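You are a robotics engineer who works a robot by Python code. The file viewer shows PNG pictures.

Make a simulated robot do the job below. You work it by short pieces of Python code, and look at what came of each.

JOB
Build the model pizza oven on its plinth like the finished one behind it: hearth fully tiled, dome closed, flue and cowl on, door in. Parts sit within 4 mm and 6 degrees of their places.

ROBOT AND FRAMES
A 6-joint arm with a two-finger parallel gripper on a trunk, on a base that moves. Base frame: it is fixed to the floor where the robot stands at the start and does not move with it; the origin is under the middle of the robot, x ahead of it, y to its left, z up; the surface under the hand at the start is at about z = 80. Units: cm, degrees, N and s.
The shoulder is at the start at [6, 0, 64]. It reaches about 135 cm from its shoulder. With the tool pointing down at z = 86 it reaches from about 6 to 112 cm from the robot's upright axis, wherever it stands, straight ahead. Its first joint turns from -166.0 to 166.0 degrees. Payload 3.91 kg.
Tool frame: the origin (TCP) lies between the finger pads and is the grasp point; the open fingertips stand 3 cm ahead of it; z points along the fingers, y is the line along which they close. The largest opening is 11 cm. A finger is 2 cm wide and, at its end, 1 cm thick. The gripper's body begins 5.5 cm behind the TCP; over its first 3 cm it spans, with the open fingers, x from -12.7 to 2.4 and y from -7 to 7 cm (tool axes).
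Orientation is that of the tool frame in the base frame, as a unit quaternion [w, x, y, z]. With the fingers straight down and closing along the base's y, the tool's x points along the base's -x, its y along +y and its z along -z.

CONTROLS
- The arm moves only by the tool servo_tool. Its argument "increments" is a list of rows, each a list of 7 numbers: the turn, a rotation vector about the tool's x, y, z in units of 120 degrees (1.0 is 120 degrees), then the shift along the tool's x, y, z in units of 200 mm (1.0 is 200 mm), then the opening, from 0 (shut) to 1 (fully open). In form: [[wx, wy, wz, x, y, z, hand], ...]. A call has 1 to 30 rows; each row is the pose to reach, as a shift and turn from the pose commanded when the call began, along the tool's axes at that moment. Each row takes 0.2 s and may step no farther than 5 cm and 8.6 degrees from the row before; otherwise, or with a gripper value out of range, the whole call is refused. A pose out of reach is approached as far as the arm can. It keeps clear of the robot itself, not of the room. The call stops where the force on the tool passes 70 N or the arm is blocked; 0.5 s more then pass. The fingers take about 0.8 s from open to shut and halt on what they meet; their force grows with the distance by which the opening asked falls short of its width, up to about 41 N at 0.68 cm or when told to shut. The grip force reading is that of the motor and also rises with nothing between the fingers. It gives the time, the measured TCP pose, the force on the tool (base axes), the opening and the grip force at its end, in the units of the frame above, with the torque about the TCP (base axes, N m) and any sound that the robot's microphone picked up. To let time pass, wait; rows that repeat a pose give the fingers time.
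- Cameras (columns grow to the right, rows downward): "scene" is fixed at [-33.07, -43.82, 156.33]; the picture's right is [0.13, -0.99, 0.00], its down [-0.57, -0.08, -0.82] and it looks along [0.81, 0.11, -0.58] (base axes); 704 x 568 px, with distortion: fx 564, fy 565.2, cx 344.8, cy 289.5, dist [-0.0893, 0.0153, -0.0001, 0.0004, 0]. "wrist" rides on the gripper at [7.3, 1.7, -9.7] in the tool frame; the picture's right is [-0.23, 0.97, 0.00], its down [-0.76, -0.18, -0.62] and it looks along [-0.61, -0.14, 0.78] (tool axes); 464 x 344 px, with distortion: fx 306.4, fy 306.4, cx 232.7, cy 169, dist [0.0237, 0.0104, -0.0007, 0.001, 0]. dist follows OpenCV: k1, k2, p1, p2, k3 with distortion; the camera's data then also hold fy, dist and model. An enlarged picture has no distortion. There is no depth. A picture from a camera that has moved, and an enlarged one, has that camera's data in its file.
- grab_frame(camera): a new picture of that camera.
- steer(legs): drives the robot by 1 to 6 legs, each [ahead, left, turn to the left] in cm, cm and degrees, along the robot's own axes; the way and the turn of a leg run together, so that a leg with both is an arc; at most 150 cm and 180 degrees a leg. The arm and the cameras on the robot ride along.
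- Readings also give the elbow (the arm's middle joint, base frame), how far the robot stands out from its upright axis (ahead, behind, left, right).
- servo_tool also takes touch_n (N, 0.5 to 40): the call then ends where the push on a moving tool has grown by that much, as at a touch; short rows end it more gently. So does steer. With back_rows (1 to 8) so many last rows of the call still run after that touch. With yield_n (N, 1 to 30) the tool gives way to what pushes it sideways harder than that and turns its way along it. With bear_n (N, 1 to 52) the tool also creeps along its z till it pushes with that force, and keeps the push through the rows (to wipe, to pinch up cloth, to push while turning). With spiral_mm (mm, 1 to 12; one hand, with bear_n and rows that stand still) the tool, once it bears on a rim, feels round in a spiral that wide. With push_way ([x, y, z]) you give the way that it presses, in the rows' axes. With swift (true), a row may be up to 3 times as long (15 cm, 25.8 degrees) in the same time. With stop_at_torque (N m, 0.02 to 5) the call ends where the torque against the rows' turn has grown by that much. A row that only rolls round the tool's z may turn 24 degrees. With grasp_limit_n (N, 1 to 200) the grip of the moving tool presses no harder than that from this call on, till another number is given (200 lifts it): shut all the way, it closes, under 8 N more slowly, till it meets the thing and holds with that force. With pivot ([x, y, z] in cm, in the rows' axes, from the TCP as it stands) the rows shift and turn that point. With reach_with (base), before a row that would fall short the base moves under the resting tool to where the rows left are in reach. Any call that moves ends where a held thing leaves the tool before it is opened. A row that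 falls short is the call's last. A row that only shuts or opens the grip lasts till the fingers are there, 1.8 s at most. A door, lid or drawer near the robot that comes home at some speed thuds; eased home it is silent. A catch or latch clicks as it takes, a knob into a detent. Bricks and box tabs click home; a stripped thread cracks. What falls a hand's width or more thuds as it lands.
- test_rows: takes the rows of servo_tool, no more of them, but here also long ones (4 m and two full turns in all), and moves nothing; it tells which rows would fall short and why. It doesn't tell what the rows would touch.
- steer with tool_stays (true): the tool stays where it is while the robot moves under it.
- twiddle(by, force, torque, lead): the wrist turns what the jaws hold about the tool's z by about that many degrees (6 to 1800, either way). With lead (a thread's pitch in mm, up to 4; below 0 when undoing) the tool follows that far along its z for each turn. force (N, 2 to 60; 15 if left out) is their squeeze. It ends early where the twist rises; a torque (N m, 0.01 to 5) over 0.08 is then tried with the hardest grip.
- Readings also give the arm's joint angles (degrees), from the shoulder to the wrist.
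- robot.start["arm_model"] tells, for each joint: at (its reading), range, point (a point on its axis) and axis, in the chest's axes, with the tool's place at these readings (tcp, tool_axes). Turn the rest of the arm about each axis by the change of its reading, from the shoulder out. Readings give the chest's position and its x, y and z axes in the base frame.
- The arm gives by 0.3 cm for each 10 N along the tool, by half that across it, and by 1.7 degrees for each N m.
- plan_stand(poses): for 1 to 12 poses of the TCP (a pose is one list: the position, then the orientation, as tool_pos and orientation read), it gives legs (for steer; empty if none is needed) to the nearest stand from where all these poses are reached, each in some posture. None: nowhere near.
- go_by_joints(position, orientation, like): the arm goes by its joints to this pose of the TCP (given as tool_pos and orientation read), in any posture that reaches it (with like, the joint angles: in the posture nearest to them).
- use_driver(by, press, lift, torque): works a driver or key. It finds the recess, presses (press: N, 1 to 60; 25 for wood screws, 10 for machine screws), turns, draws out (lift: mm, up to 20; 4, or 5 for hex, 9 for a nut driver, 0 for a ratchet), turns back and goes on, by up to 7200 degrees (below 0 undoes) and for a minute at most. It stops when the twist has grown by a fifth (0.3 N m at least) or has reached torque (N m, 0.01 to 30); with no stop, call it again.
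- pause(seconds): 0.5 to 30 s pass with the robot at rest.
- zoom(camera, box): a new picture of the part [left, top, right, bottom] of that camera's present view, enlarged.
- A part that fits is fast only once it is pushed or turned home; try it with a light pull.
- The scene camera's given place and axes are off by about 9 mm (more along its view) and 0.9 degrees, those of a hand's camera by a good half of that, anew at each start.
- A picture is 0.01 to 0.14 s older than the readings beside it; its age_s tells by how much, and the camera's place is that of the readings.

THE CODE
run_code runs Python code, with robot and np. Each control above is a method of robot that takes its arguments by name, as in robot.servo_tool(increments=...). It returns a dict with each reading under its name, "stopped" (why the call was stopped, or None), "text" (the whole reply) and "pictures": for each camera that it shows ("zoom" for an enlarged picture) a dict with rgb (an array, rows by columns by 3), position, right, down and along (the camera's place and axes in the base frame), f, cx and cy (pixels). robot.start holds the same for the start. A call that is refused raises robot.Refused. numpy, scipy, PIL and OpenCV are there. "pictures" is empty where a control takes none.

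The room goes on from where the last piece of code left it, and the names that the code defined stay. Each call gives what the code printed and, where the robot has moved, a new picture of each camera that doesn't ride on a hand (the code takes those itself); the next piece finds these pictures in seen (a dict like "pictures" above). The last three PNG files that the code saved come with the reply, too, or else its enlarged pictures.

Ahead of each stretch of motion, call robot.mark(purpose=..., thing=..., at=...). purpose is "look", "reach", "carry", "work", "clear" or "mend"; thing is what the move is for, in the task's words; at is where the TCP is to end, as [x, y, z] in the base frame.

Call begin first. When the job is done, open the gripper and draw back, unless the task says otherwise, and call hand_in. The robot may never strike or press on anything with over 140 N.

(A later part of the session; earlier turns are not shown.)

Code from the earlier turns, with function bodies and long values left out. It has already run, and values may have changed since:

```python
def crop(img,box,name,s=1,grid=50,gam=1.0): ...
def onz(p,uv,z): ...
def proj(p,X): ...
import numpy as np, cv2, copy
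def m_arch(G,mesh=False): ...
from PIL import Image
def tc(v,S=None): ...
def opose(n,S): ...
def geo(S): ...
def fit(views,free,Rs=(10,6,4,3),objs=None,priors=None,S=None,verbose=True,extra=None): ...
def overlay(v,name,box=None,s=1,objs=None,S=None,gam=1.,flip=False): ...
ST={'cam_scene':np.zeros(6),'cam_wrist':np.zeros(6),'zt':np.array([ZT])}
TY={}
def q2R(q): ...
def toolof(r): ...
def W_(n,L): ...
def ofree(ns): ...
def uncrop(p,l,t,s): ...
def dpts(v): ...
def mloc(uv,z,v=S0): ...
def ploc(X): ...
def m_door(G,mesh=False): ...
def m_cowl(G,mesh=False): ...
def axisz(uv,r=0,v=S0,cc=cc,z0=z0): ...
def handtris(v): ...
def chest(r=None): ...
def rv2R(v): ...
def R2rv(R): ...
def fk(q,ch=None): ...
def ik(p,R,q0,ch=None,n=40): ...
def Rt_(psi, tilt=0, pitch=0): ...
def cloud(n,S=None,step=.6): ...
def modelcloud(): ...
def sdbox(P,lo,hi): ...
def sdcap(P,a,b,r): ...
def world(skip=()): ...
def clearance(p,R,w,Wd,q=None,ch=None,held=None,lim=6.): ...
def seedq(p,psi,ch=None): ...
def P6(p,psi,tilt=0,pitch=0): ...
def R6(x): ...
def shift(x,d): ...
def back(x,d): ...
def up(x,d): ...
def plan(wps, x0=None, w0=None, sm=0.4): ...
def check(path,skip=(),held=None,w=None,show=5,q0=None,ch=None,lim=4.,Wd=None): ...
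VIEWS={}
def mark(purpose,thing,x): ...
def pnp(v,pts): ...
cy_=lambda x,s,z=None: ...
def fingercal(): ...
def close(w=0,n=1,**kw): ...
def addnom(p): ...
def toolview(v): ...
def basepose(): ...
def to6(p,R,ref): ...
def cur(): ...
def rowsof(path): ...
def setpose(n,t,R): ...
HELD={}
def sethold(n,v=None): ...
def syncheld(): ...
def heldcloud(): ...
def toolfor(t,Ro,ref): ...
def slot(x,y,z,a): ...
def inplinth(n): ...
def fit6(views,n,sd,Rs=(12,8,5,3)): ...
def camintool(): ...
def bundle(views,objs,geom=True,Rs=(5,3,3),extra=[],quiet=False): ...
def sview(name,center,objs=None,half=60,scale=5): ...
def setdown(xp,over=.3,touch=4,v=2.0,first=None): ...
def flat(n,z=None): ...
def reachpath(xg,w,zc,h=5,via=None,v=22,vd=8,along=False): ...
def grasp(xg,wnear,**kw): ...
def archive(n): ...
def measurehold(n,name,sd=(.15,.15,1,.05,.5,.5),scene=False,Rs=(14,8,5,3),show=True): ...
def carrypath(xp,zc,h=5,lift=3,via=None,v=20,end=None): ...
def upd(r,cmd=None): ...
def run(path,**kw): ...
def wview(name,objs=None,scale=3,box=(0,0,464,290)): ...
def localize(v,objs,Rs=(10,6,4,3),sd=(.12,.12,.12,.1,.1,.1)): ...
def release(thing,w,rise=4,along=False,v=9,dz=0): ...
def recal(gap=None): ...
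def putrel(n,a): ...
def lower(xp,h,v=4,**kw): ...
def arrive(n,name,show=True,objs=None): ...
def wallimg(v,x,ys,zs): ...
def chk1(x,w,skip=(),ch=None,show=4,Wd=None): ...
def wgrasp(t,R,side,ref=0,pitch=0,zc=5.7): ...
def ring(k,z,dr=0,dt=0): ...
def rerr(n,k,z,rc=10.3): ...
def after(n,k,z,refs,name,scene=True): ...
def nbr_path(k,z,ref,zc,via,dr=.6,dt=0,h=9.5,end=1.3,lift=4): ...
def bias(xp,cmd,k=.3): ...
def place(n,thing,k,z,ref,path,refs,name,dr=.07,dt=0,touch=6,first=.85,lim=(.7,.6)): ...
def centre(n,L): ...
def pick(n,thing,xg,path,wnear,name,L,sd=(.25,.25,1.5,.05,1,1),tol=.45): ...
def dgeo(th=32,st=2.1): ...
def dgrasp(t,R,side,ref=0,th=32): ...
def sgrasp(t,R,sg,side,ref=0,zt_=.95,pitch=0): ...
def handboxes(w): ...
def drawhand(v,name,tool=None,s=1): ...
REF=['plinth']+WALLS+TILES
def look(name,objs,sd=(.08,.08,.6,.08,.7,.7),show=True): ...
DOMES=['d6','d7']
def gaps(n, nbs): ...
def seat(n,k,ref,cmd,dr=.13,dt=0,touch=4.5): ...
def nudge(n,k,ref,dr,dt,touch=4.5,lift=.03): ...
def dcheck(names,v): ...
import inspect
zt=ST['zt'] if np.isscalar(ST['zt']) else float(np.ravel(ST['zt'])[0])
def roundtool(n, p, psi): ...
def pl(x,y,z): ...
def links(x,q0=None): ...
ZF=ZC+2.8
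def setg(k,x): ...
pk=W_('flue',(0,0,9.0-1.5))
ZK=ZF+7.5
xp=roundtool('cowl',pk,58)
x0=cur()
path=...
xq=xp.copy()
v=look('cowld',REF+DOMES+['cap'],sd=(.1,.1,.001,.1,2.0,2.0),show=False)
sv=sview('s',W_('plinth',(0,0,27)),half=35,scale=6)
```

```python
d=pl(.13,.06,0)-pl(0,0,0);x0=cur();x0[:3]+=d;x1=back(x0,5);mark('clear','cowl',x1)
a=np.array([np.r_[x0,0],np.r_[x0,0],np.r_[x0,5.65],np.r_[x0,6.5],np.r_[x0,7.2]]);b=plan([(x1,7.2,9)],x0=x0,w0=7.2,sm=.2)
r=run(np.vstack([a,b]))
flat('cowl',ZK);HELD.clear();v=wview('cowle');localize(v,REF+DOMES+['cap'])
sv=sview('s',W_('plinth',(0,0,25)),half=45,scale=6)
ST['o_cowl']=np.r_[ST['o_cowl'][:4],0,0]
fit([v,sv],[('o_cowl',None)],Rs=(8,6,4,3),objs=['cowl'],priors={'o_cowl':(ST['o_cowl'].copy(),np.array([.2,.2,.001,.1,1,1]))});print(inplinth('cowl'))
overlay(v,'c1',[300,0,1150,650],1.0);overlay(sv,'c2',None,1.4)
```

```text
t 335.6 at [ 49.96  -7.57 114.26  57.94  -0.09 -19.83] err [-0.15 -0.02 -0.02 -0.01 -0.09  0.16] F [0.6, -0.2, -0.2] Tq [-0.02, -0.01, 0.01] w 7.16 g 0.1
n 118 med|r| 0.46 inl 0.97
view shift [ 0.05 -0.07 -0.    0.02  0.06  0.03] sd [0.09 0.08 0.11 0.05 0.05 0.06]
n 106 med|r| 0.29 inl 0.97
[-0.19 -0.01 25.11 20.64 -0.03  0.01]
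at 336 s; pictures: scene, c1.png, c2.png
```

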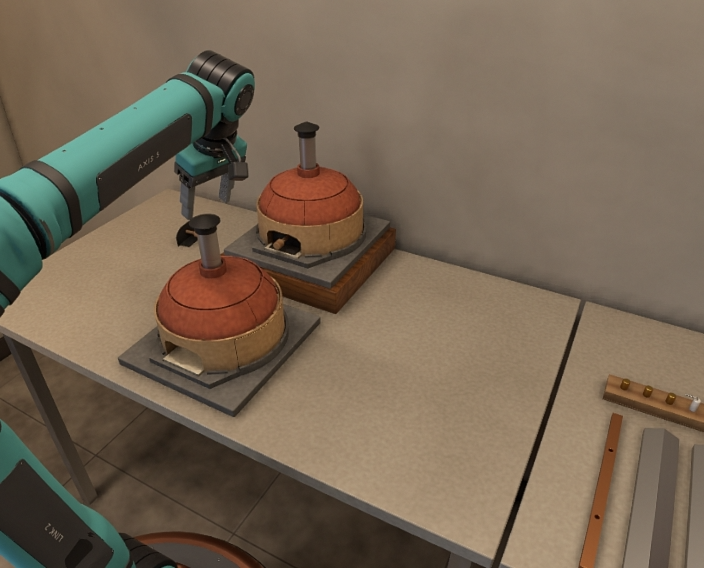

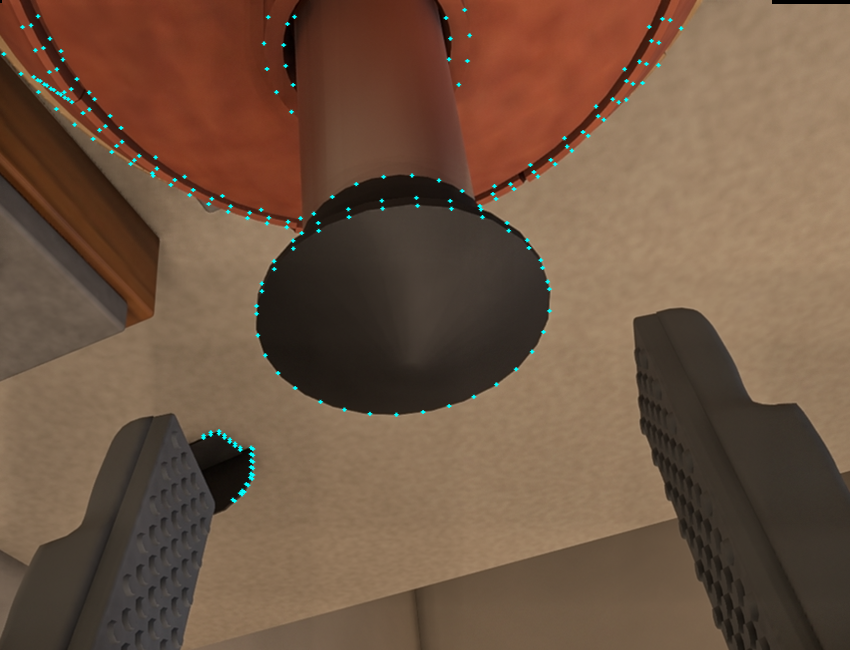

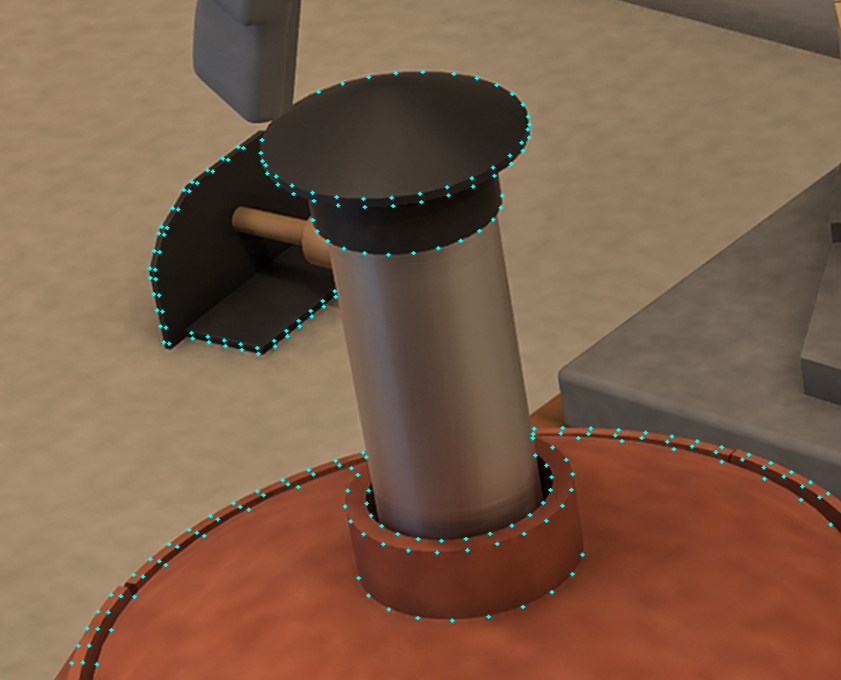

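```python
flat('cowl',ZK+.05)
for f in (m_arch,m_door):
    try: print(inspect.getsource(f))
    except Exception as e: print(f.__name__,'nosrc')
g=geo(ST);print({k:round(float(x),2) for k,x in g.items() if k[0] in 'owat'})
print(inplinth('arch'),inplinth('trect'),ST['o_door'])
s1=sview('mouth',pl(-11.5,0,5.5),half=36,scale=6);s2=sview('mouth_m',pl(35.1-11.5,0,11.5),half=30,scale=6)
def bright(a,k=300,gm=.65): return np.clip((a/255.)**gm*k,0,255).astype(np.uint8)
a=Image.fromarray(bright(s1['rgb'])).resize((760,760),Image.LANCZOS);b=Image.fromarray(bright(s2['rgb'])).resize((760,760),Image.LANCZOS)
Image.fromarray(np.hstack([np.array(a),np.array(b)])).save('c1.png')
```

```text
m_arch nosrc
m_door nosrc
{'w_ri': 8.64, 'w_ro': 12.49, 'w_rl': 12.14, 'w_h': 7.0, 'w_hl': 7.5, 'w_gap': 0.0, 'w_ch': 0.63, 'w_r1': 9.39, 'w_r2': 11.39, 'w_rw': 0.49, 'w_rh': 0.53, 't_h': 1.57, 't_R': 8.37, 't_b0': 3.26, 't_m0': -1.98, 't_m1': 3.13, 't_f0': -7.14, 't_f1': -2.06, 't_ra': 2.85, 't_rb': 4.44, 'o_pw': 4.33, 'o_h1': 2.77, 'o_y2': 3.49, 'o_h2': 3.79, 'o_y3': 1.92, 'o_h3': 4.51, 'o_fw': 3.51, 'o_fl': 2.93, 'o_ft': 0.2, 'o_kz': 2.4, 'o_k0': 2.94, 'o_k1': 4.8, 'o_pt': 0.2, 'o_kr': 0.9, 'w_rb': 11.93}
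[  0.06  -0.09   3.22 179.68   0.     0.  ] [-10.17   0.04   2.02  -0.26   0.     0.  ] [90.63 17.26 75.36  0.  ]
at 336 s; pictures: c1.png
```

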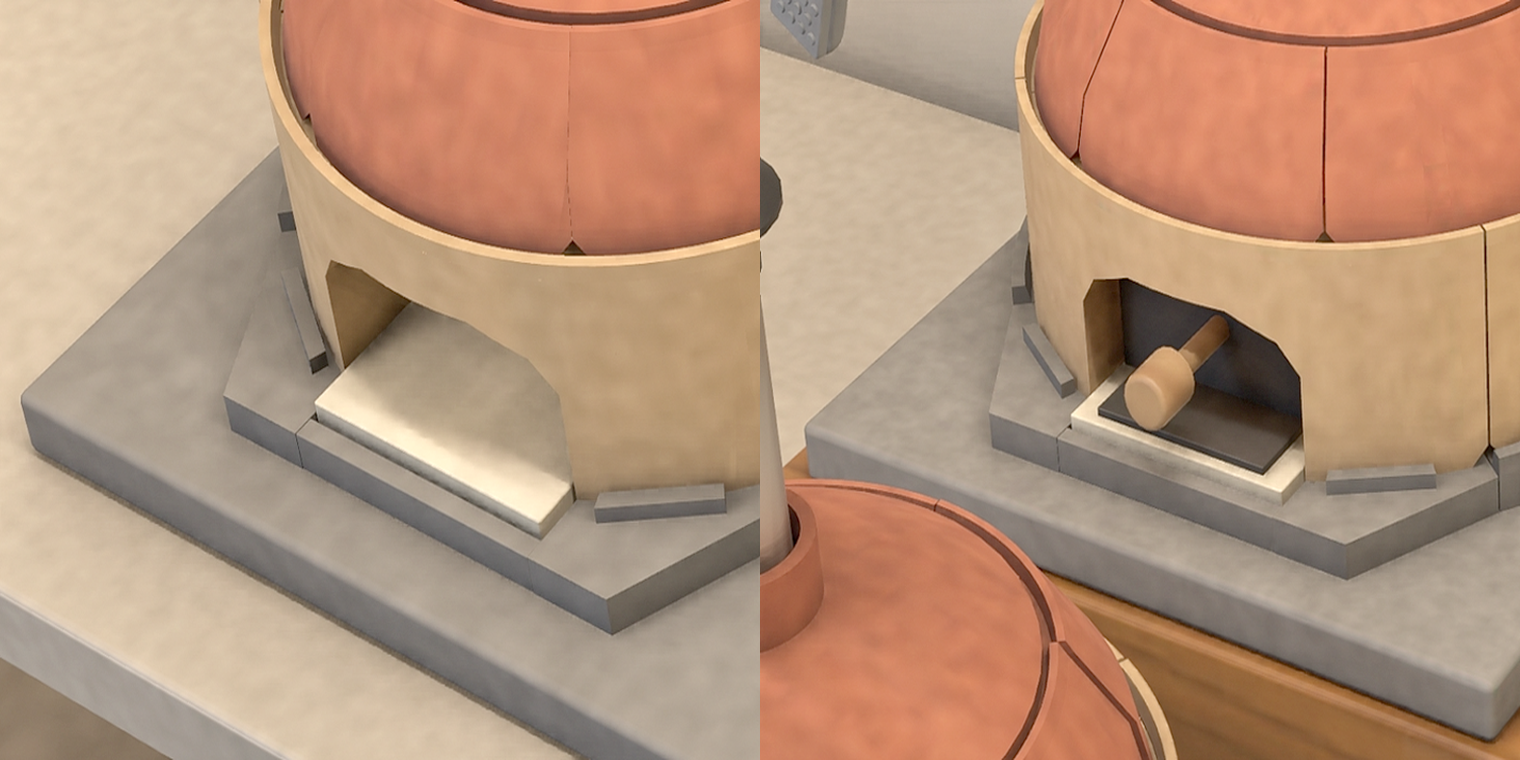

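```python
print({k:(TY[k] if isinstance(TY[k],str) else getattr(TY[k],'__name__',TY[k])) for k in TY if k[0]=='m'},[ (k,ST[k]) for k in ST if k.startswith('o_m')])
print([ (nm,[o for o in vv['objs'] if o[0]=='m']) for nm,vv in VIEWS.items() if any(o[0]=='m' for o in vv['objs'])])
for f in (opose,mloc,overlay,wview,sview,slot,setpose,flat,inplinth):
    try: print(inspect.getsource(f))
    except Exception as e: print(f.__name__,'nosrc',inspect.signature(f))
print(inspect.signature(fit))
o=m_arch(g);print(type(o),[type(x) for x in o] if isinstance(o,tuple) else '')
```

```text
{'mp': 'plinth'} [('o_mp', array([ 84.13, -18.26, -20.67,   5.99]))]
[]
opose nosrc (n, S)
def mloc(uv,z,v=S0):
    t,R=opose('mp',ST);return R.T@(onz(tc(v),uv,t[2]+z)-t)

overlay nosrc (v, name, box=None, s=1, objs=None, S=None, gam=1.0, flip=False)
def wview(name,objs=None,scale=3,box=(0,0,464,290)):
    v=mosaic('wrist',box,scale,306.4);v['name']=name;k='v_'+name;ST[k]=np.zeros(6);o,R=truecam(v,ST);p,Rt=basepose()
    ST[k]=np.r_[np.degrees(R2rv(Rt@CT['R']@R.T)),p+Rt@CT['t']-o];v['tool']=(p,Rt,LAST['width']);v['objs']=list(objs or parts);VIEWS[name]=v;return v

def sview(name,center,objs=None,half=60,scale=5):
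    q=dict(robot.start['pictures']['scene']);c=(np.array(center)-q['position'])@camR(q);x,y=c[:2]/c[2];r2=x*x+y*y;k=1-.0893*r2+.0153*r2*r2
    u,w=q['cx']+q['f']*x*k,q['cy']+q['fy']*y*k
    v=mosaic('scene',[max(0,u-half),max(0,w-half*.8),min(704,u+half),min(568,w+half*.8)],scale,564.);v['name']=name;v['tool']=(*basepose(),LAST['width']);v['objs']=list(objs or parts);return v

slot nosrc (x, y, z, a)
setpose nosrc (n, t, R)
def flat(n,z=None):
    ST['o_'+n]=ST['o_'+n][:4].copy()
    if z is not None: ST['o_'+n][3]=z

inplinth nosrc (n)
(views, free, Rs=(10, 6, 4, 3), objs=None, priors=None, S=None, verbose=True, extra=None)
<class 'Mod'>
at 336 s; pictures: none, as the robot has not moved
```

```python
tm,Rm=opose('mp',ST);print(tm,TY['door'],TY['trect'],TY['arch'],ST['o_trect'],ST['o_arch'])
def onmodel(name,ty,x,y,z,a):
    TY[name]=TY[ty];p=tm+Rm@[x,y,z];ST['o_'+name]=np.r_[p[:2],ST['o_mp'][2]+a,p[2]-zt]
onmodel('mdoor','door',-9.8,0,3.59,0);onmodel('mrect','trect',-10.17,0,2.02,0);onmodel('march','arch',0,0,3.22,180)
MO=['mp','mdoor','mrect','march']
mv=[]
for nm in ('d1e','d1f','d3e','d3c','d3d'):
    vv=dict(VIEWS[nm]);vv['objs']=[o for o in vv['objs'] if o not in('flue','flue0')]+MO;mv.append(vv)
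s2['objs']=MO;mv.append(s2)
free=[('o_'+n,[0,1,2]) for n in MO]
fit(mv,free,Rs=(12,8,5,3),objs=MO)
tm,Rm=opose('mp',ST)
for n in MO[1:]: print(n,(Rm.T@(opose(n,ST)[0]-tm)).round(2),round(ST['o_'+n][2]-ST['o_mp'][2],2))
overlay(mv[0],'c1',[850,50,1372,650],1.6,objs=MO,gam=.7);overlay(mv[2],'c2',[200,200,750,750],1.6,objs=MO,gam=.7);overlay(s2,'c3',None,2.5,objs=MO,gam=.7)
```

```text
[ 84.13 -18.26  86.03] door trect arch [ 41.77  -2.2  -20.98   2.02] [ 51.29  -5.95 158.96   3.22]
n 1027 med|r| 0.69 inl 0.81
mdoor [-9.65  0.02  3.59] -0.07
mrect [-9.93  0.2   2.02] 4.93
march [0.05 0.03 3.22] 180.52
at 336 s; pictures: c1.png, c2.png, c3.png
```

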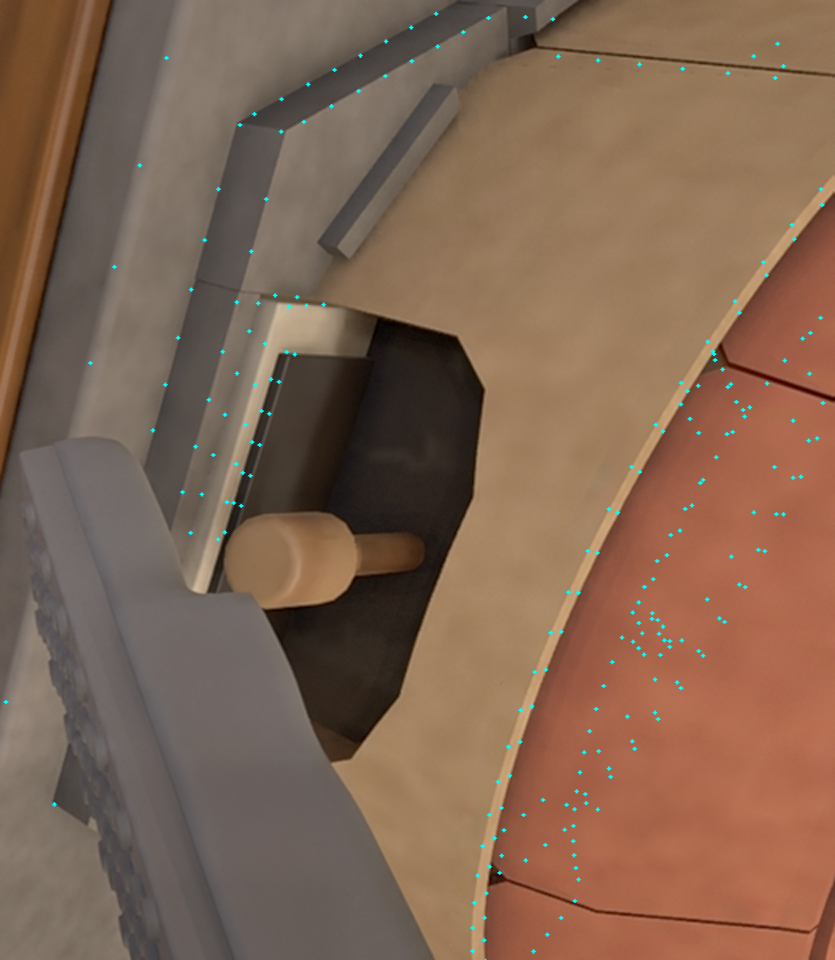

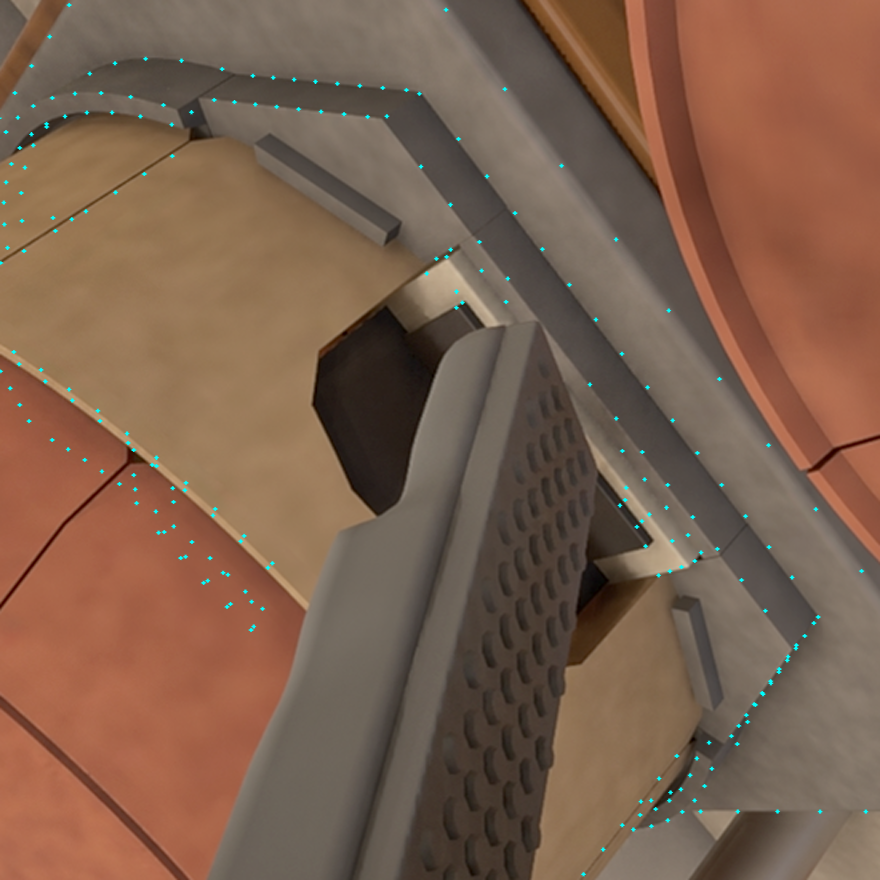

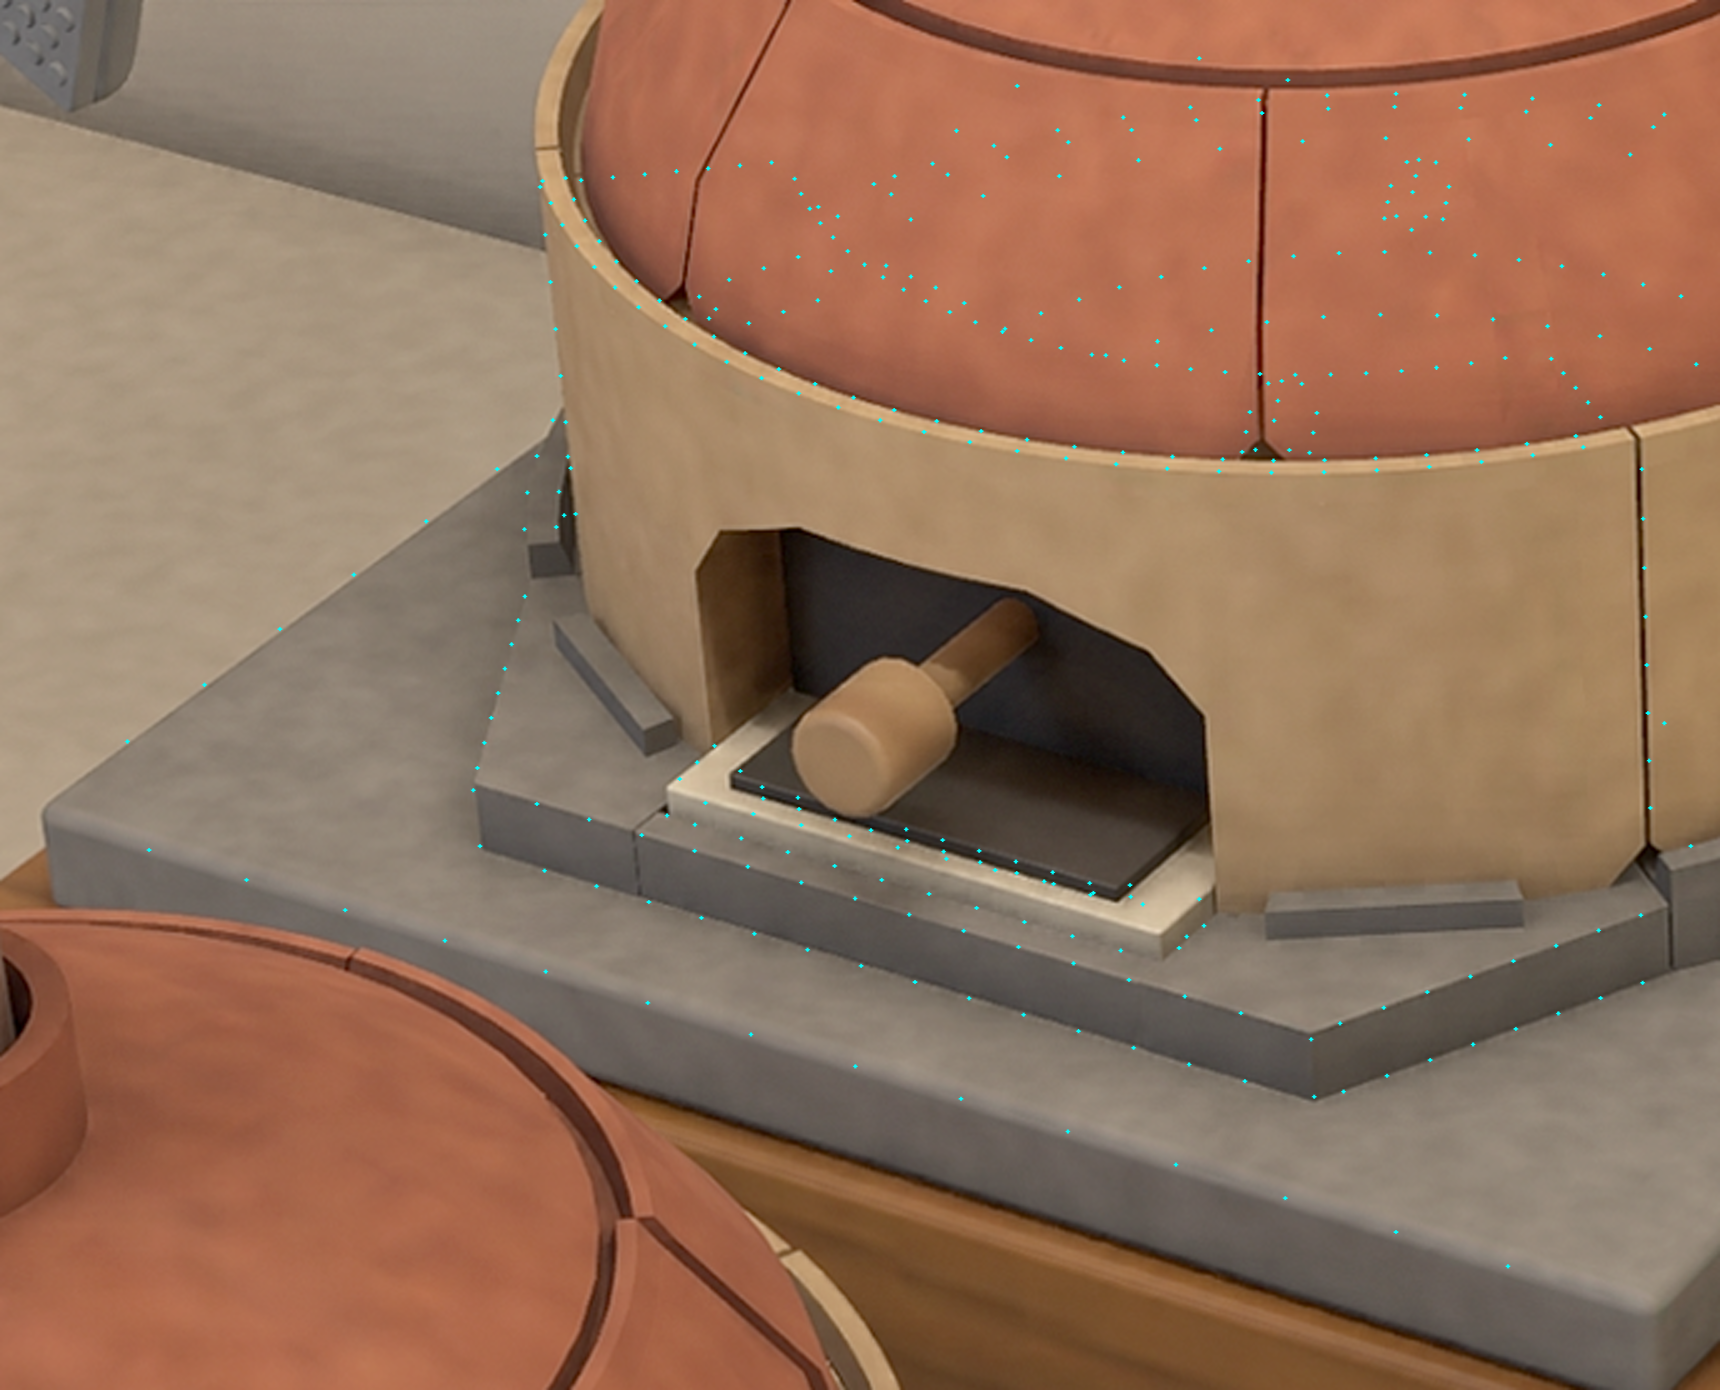

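```python
def mm(vv,uv,z,off=(0,0),s=1): return mloc(np.array(uv)/s+off,z,vv).round(2)
print('scene foot top',mm(s2,(730,771),3.79,s=2.5),mm(s2,(1118,888),3.79,s=2.5),'foot bot',mm(s2,(731,786),3.59,s=2.5),mm(s2,(1119,902),3.59,s=2.5))
print('scene tile',mm(s2,(668,788),3.59,s=2.5),mm(s2,(1163,935),3.59,s=2.5),'plate',mm(s2,(793,690),3.59,s=2.5),'ring',mm(s2,(476,785),3.22,s=2.5),mm(s2,(1311,1034),3.22,s=2.5))
print('d1e foot',mm(mv[0],(280,353),3.79,(850,50),1.6),'junction',mm(mv[0],(370,358),3.79,(850,50),1.6),'tile',mm(mv[0],(277,302),3.59,(850,50),1.6),'ring',mm(mv[0],(283,130),3.22,(850,50),1.6))
print('d3e foot',mm(mv[2],(460,304),3.79,(200,200),1.6),mm(mv[2],(650,546),3.79,(200,200),1.6),'junction',mm(mv[2],(408,333),3.79,(200,200),1.6),'tile',mm(mv[2],(447,258),3.59,(200,200),1.6),mm(mv[2],(688,565),3.59,(200,200),1.6),'ring',mm(mv[2],(385,117),3.22,(200,200),1.6))
print({k:round(float(x),2) for k,x in g.items() if k[0] in 'p'})
# doorway outline of the finished model (outer face)
p=tc(s2)
def oncyl(p,uv,c,R,r):
    o=np.array(p['position']);d=onz(p,uv,zt)-o;o=R.T@(o-c);d=R.T@d
    a=d[:2]@d[:2];b=2*o[:2]@d[:2];cq=o[:2]@o[:2]-r*r;t=(-b-np.sqrt(b*b-4*a*cq))/2/a;return o+t*d
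for uv in [(712,743),(696,570),(720,531),(800,527),(1028,591),(1148,649),(1205,715),(1217,905)]: print(oncyl(p,np.array(uv)/2.5,tm,Rm,12.49).round(2))
```

```text
scene foot top [-12.88   4.48   3.79] [-12.95  -2.58   3.79] foot bot [-12.97   4.42   3.59] [-13.01  -2.62   3.59]
scene tile [-13.46   5.23   3.59] [-13.49  -3.7    3.59] plate [-10.16   5.21   3.59] ring [-14.28   8.28   3.22] [-14.28  -6.74   3.22]
d1e foot [-12.78   3.53   3.79] junction [-9.8   3.51  3.79] tile [-13.08   4.47   3.59] ring [-13.89   7.54   3.22]
d3e foot [-12.57  -3.5    3.79] [-12.51   3.57   3.79] junction [-9.94 -3.51  3.79] tile [-13.    -4.46   3.59] [-12.99   4.43   3.59] ring [-13.91  -7.5    3.22]
{'p_hs': 2.02, 'p_hr': 3.22, 'p_hm': 3.82, 'p_Ri': 8.61, 'p_Rr': 12.82, 'p_Ro': 13.32, 'p_r1': 9.42, 'p_r2': 11.42, 'p_rw': 0.5, 'p_rh': 0.51, 'p_cw': 4.56, 'p_xcb': -7.39, 'p_xc': -13.2, 'p_xo': -13.83, 'p_cy': 7.51, 'p_xf': -16.11, 'p_xb': 14.43, 'p_w': 14.45}
[-10.67   6.49   2.55]
[-10.72   6.41   5.69]
[-11.22   5.48   6.87]
[-12.03   3.35   7.91]
[-12.45  -1.01   8.2 ]
[-12.16  -2.87   7.57]
[-11.94  -3.65   6.55]
[-11.95  -3.65   3.24]
at 336 s; pictures: none, as the robot has not moved
```

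```python
import cv2
def rect(vv,z,xs=(-14.5,-9),ys=(-5.5,5.5),s=90):
    X,Y=np.meshgrid(np.arange(xs[0],xs[1],1/s),np.arange(ys[1],ys[0],-1/s))
    P=np.stack([X,Y,np.full_like(X,z)],-1).reshape(-1,3)@Rm.T+tm
    uv=np.array(proj(tc(vv),P)).reshape(X.shape+(-1,))[...,:2].astype(np.float32)
    im=bright(cv2.remap(vv['rgb'],uv[...,0],uv[...,1],cv2.INTER_CUBIC)).copy()
    for x in np.arange(np.ceil(xs[0]),xs[1],.5):
        u=int((x-xs[0])*s);im[::12,u]=(0,255,255);cv2.putText(im,'%.1f'%x,(u-18,14+14*(int(x*2)%2)),0,.4,(0,0,0),1)
    return im
Image.fromarray(np.hstack([rect(mv[0],3.59),rect(mv[2],3.59),rect(s2,3.59)])).save('c1.png')
```

```text
at 336 s; pictures: c1.png
```

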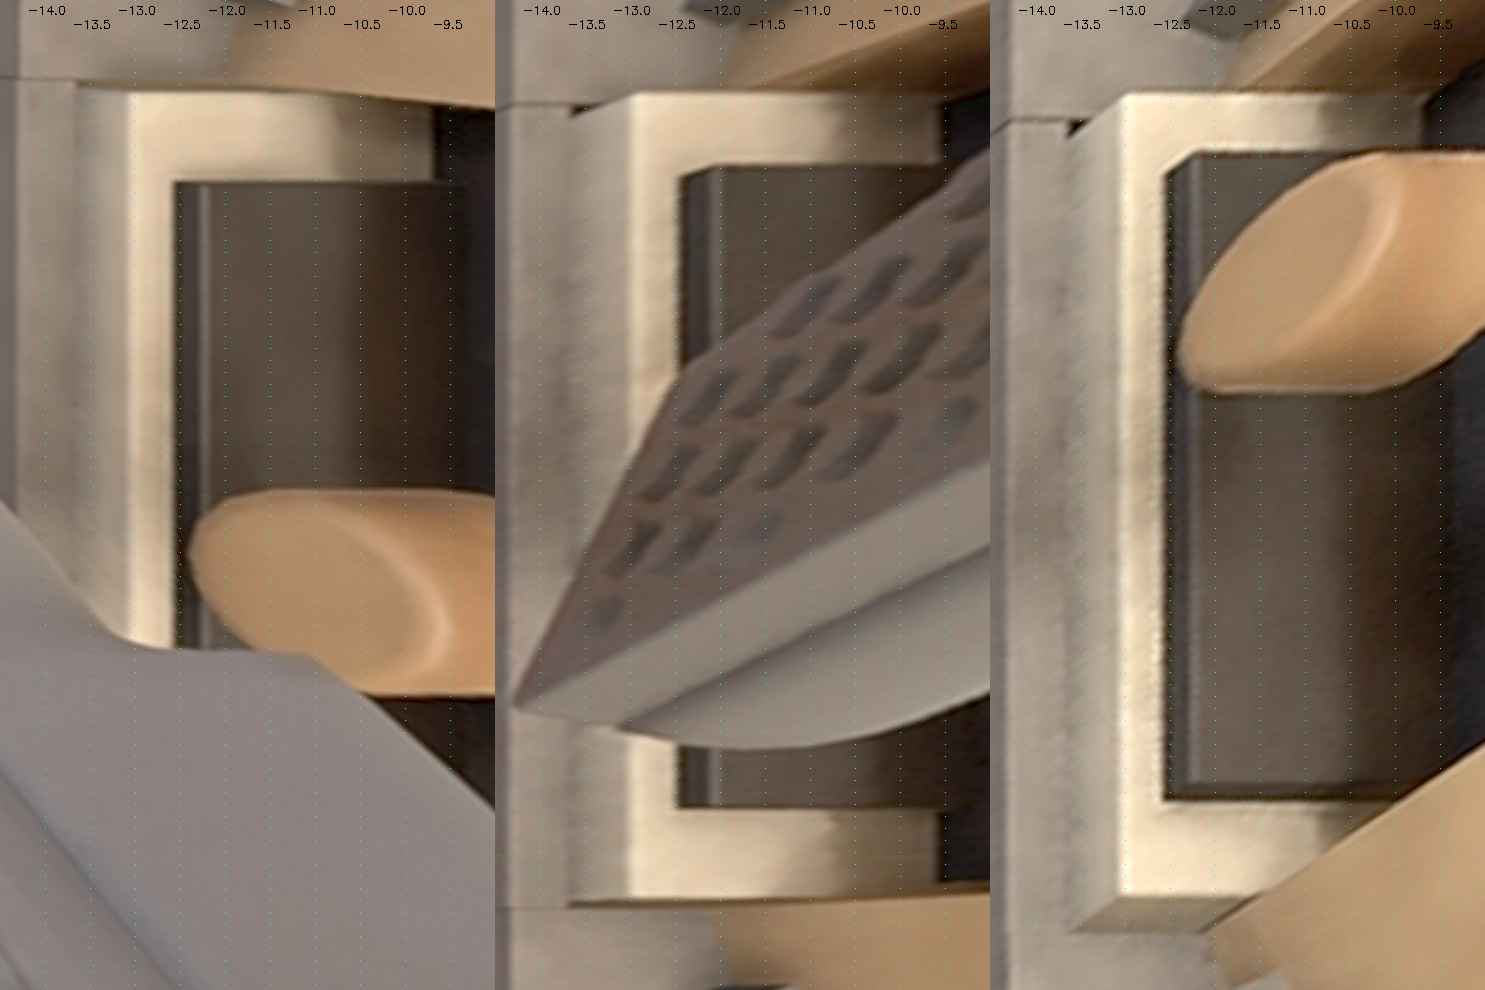

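```python
off=np.array(proj(tc(s2),tm+Rm@[-13.05,4.46,3.59])).ravel()[:2]-np.array((668,788))/2.5;print(off)
for uv in [(712,743),(696,570),(720,531),(800,527),(1028,591),(1148,649),(1205,715),(1217,905)]: print(oncyl(tc(s2),np.array(uv)/2.5+off,tm,Rm,12.49).round(2))
KN=np.array([-3.87,0,2.4]);XD=-9.65;ZT=3.59
def doorgrasp(t,R,th,ahead=1.8):
    yaw=np.degrees(np.arctan2(R[1,0],R[0,0]));return back(P6(t+R@KN,yaw,0,-th),ahead)
for th in (26,30,34,38,42):
    print(th,'pick',end=' ');chk1(doorgrasp(*opose('door',ST),th),4.0,('door',))
    print(th,'place',end=' ');chk1(doorgrasp(*slot(XD,0,ZT,0),th),3.0,('door',))
    print(th,'pre',end=' ');chk1(doorgrasp(*slot(XD-5,0,ZT+.2,0),th),3.0,('door',))
```

```text
[23.02 -0.1 ]
[-11.58   4.67   3.55]
[-11.6    4.63   6.62]
[-11.86   3.91   7.62]
[-12.32   2.08   8.39]
[-12.34  -1.96   8.4 ]
[-11.92  -3.73   7.68]
[-11.66  -4.48   6.63]
[-11.66  -4.49   3.33]
26 pick rows 1 ikerr 0.0 jmargin [161.  94.  62. 137.  50.  89.] | cam/model 0.5@0, f+/table 0.88@0, f-/table 0.88@0, fore/cowl 2.38@0
26 place rows 1 ikerr 0.0 jmargin [158.  49.   8. 150.  62. 139.] | f-/arch -0.11@0, f+/arch -0.08@0, F-/arch 0.63@0, F+/arch 0.67@0
26 pre rows 1 ikerr 0.0 jmargin [152.  43.   6. 148.  57. 133.] | over/d7 3.29@0, over/cap 3.44@0, f-/plinth 3.67@0, f+/plinth 3.67@0
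30 pick rows 1 ikerr 0.0 jmargin [162.  94.  60. 132.  51.  86.] | cam/model -0.23@0, f+/table 0.86@0, f-/table 0.86@0, fore/cowl 1.68@0
30 place rows 1 ikerr 0.0 jmargin [157.  47.   6. 146.  65. 135.] | f-/arch -0.18@0, f+/arch -0.13@0, F-/arch 0.73@0, F+/arch 0.77@0
30 pre rows 1 ikerr 0.01 jmargin [149.  42.   4. 143.  59. 128.] | f-/plinth 3.68@0, f+/plinth 3.68@0
34 pick rows 1 ikerr 0.0 jmargin [163.  94.  59. 127.  51.  82.] | cam/model -0.93@0, f+/table 0.85@0, f-/table 0.85@0, w6/model 0.88@0
34 place rows 1 ikerr 0.0 jmargin [155.  46.   5. 142.  67. 131.] | f-/arch -0.14@0, f+/arch -0.11@0, F-/arch 0.83@0, F+/arch 0.87@0
34 pre rows 1 ikerr 0.0 jmargin [147.  41.   3. 139.  61. 124.] | f-/plinth 3.66@0, f+/plinth 3.66@0
38 pick rows 1 ikerr 0.0 jmargin [164.  94.  58. 122.  51.  79.] | cam/model -1.7@0, w6/model -0.57@0, fore/cowl 0.24@0, brk/model 0.79@0
38 place rows 1 ikerr 0.01 jmargin [153.  45.   3. 137.  70. 126.] | f-/arch -0.09@0, f+/arch -0.08@0, F-/arch 0.94@0, F+/arch 0.97@0
38 pre rows 1 ikerr 0.0 jmargin [144.  39.   2. 134.  62. 118.] | f-/plinth 3.63@0, f+/plinth 3.63@0
42 pick rows 1 ikerr 0.0 jmargin [163.  94.  57. 118.  51.  76.] | cam/model -2.47@0, w6/model -1.95@0, fore/model -0.46@0, fore/cowl -0.46@0
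42 place rows 1 ikerr 0.0 jmargin [151.  44.   2. 131.  72. 121.] | f-/arch -0.04@0, f+/arch -0.04@0, f-/trect 0.94@0, f+/trect 0.95@0
42 pre rows 1 ikerr 0.0 jmargin [141.  38.   0. 128.  63. 113.] | f-/plinth 3.57@0, f+/plinth 3.57@0
at 336 s; pictures: none, as the robot has not moved
```

```python
hb=handboxes(4.0);print(hb)
M=modelcloud() if len(inspect.signature(modelcloud).parameters)==0 else world()['model']
Ml=(M-tm)@Rm
for z0,z1 in((-6.1,-.1),(-.1,2.1),(2.1,4),(4,11),(11,15),(15,20),(20,31)):
    m=(Ml[:,2]>z0)&(Ml[:,2]<=z1);print(z0,z1,m.sum(),Ml[m].min(0).round(1),Ml[m].max(0).round(1))
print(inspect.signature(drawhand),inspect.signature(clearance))
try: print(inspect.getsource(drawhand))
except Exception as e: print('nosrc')
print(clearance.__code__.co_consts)
```

```text
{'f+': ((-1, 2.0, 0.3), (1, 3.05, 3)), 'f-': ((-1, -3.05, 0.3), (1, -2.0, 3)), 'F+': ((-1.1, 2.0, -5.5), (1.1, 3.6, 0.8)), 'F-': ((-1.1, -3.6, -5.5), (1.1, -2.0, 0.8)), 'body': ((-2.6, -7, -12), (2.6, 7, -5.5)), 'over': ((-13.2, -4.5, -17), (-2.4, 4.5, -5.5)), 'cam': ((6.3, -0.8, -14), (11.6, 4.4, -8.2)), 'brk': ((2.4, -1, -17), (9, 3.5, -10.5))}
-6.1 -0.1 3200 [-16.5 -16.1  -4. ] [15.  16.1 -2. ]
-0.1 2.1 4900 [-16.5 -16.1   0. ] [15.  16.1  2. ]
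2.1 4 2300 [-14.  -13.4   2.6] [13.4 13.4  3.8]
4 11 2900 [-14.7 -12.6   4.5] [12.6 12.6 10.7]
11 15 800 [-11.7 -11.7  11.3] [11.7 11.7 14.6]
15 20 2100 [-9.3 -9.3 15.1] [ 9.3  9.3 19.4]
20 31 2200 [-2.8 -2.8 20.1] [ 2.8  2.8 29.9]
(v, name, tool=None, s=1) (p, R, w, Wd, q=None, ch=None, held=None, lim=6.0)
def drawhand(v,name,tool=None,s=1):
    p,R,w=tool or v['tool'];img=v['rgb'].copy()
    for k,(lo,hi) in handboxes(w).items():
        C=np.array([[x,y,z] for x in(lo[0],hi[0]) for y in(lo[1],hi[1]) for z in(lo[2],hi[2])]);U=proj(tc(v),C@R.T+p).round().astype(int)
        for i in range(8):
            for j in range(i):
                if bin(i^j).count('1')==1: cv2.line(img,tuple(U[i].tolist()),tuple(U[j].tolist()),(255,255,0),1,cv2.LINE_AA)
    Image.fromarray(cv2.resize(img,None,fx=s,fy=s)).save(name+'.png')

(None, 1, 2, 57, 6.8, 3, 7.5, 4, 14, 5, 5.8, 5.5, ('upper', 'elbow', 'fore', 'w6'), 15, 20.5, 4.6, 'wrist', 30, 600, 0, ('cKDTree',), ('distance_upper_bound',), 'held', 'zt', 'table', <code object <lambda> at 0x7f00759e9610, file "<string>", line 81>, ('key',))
at 336 s; pictures: none, as the robot has not moved
```

```python
sv=sview('s',cur()[:3]+[0,0,10],half=75,scale=5);drawhand(sv,'c1',s=1.3)
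vv=VIEWS['d5b'];crop(vv['rgb'],[0,300,450,869],'c2',s=2,grid=50,gam=.7)
vv2=VIEWS['fluea'];crop(vv2['rgb'],[0,0,1200,450],'c3',s=1.2,grid=50,gam=.7)
```

```text
at 336 s; pictures: c1.png, c2.png, c3.png
```

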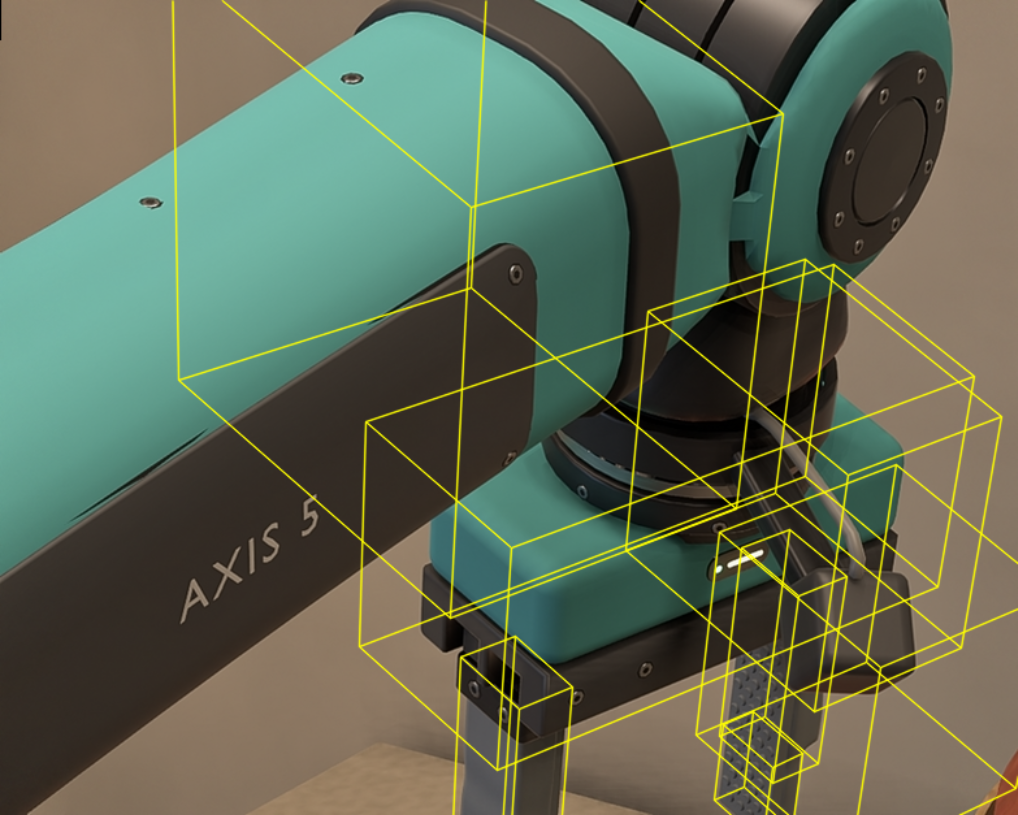

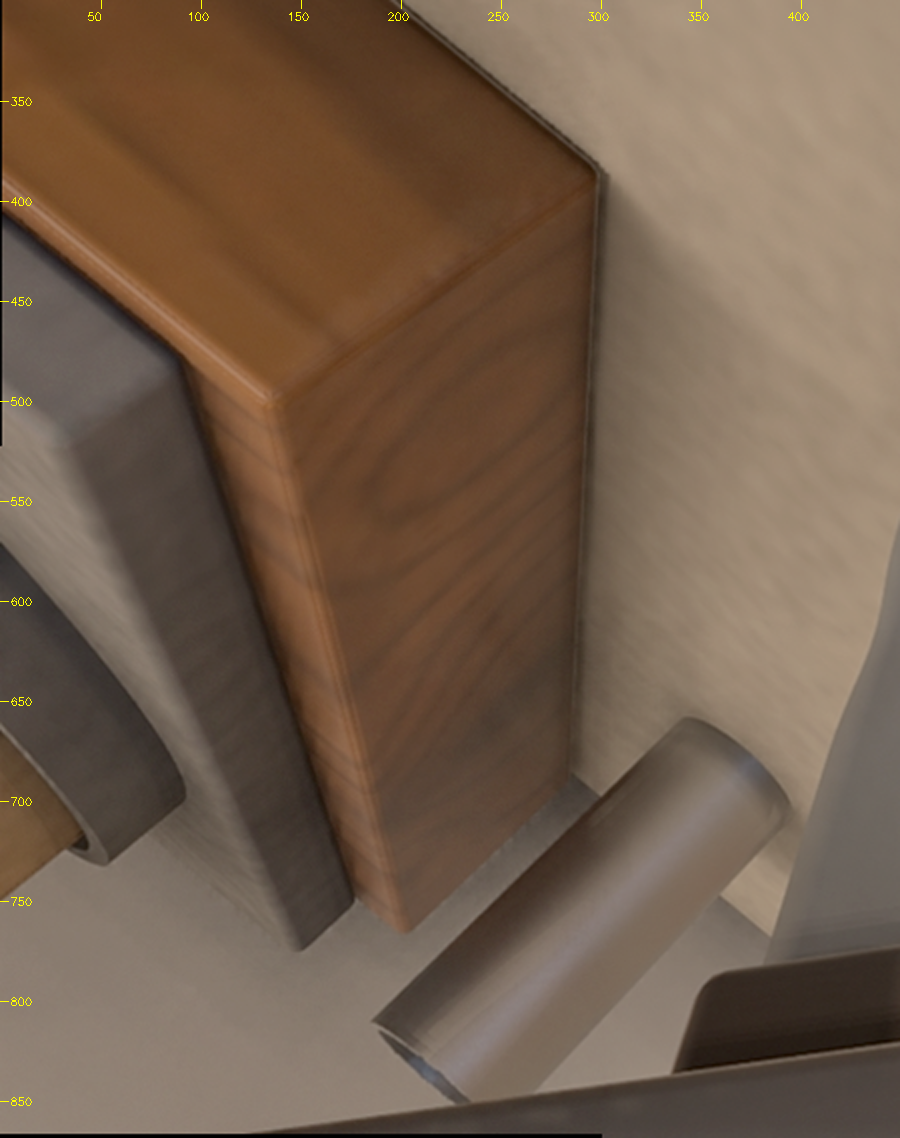

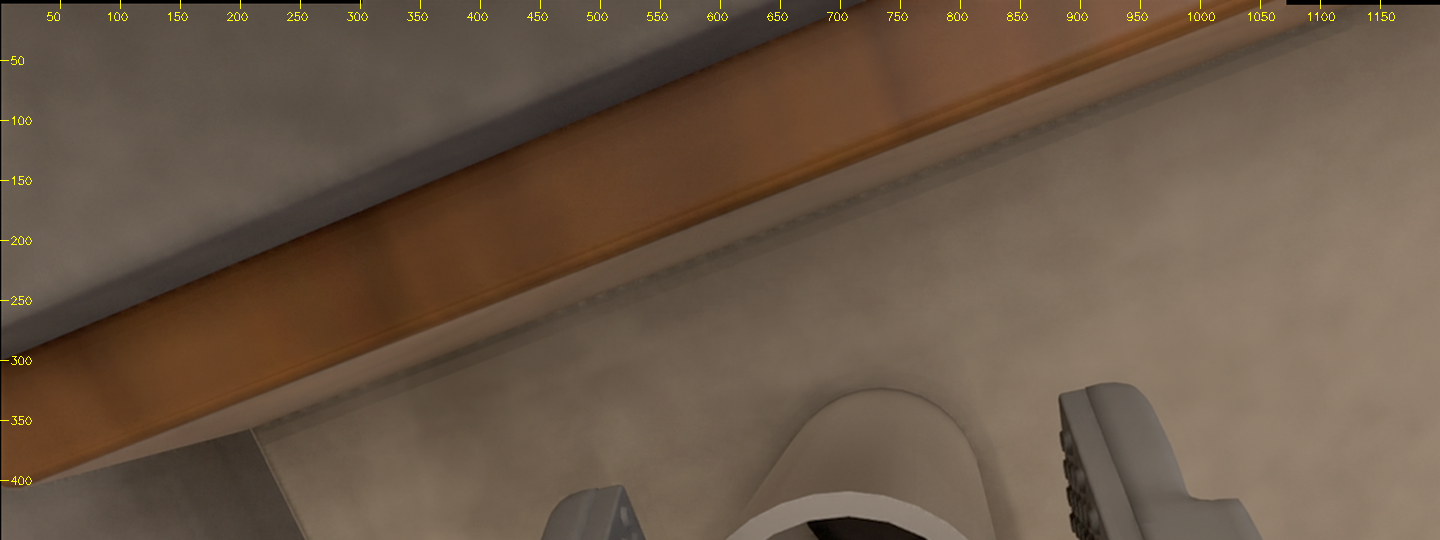

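```python
def drawbox(v,boxes,name,s=1,pts=()):
    p,R,w=v['tool'];img=bright(v['rgb']).copy()
    for (lo,hi),col in boxes:
        C=np.array([[x,y,z] for x in(lo[0],hi[0]) for y in(lo[1],hi[1]) for z in(lo[2],hi[2])]);U=proj(tc(v),C@R.T+p).round().astype(int)
        for i in range(8):
            for j in range(i):
                if bin(i^j).count('1')==1: cv2.line(img,tuple(U[i].tolist()),tuple(U[j].tolist()),col,1,cv2.LINE_AA)
    for q in pts: cv2.circle(img,tuple(proj(tc(v),np.array([q])@R.T+p)[0].round().astype(int).tolist()),3,(255,0,0),-1)
    Image.fromarray(cv2.resize(img,None,fx=s,fy=s)).save(name+'.png')
sv=sview('s',cur()[:3]+[0,-4,7],half=60,scale=6);drawbox(sv,[(hb['cam'],(255,255,0))],'c1',1.2,[(7.3,1.7,-9.7),(0,0,0)])
print(mloc((299,385),-5.99,vv).round(2),mloc((136,501),0,vv).round(2),mloc((202,765),0,vv).round(2),mloc((92,482),0,vv).round(2),mloc((900,75),0,vv2).round(2),mloc((150,348),0,vv2).round(2),mloc((300,177),0,vv2).round(2))
```

```text
[-16.36  15.85  -5.99] [-17.01  16.16   0.  ] [13.15 16.07  0.  ] [-15.71  14.37   0.  ] [-0.35 15.92  0.  ] [11.81 15.65  0.  ] [ 8.28 14.19  0.  ]
at 336 s; pictures: c1.png
```

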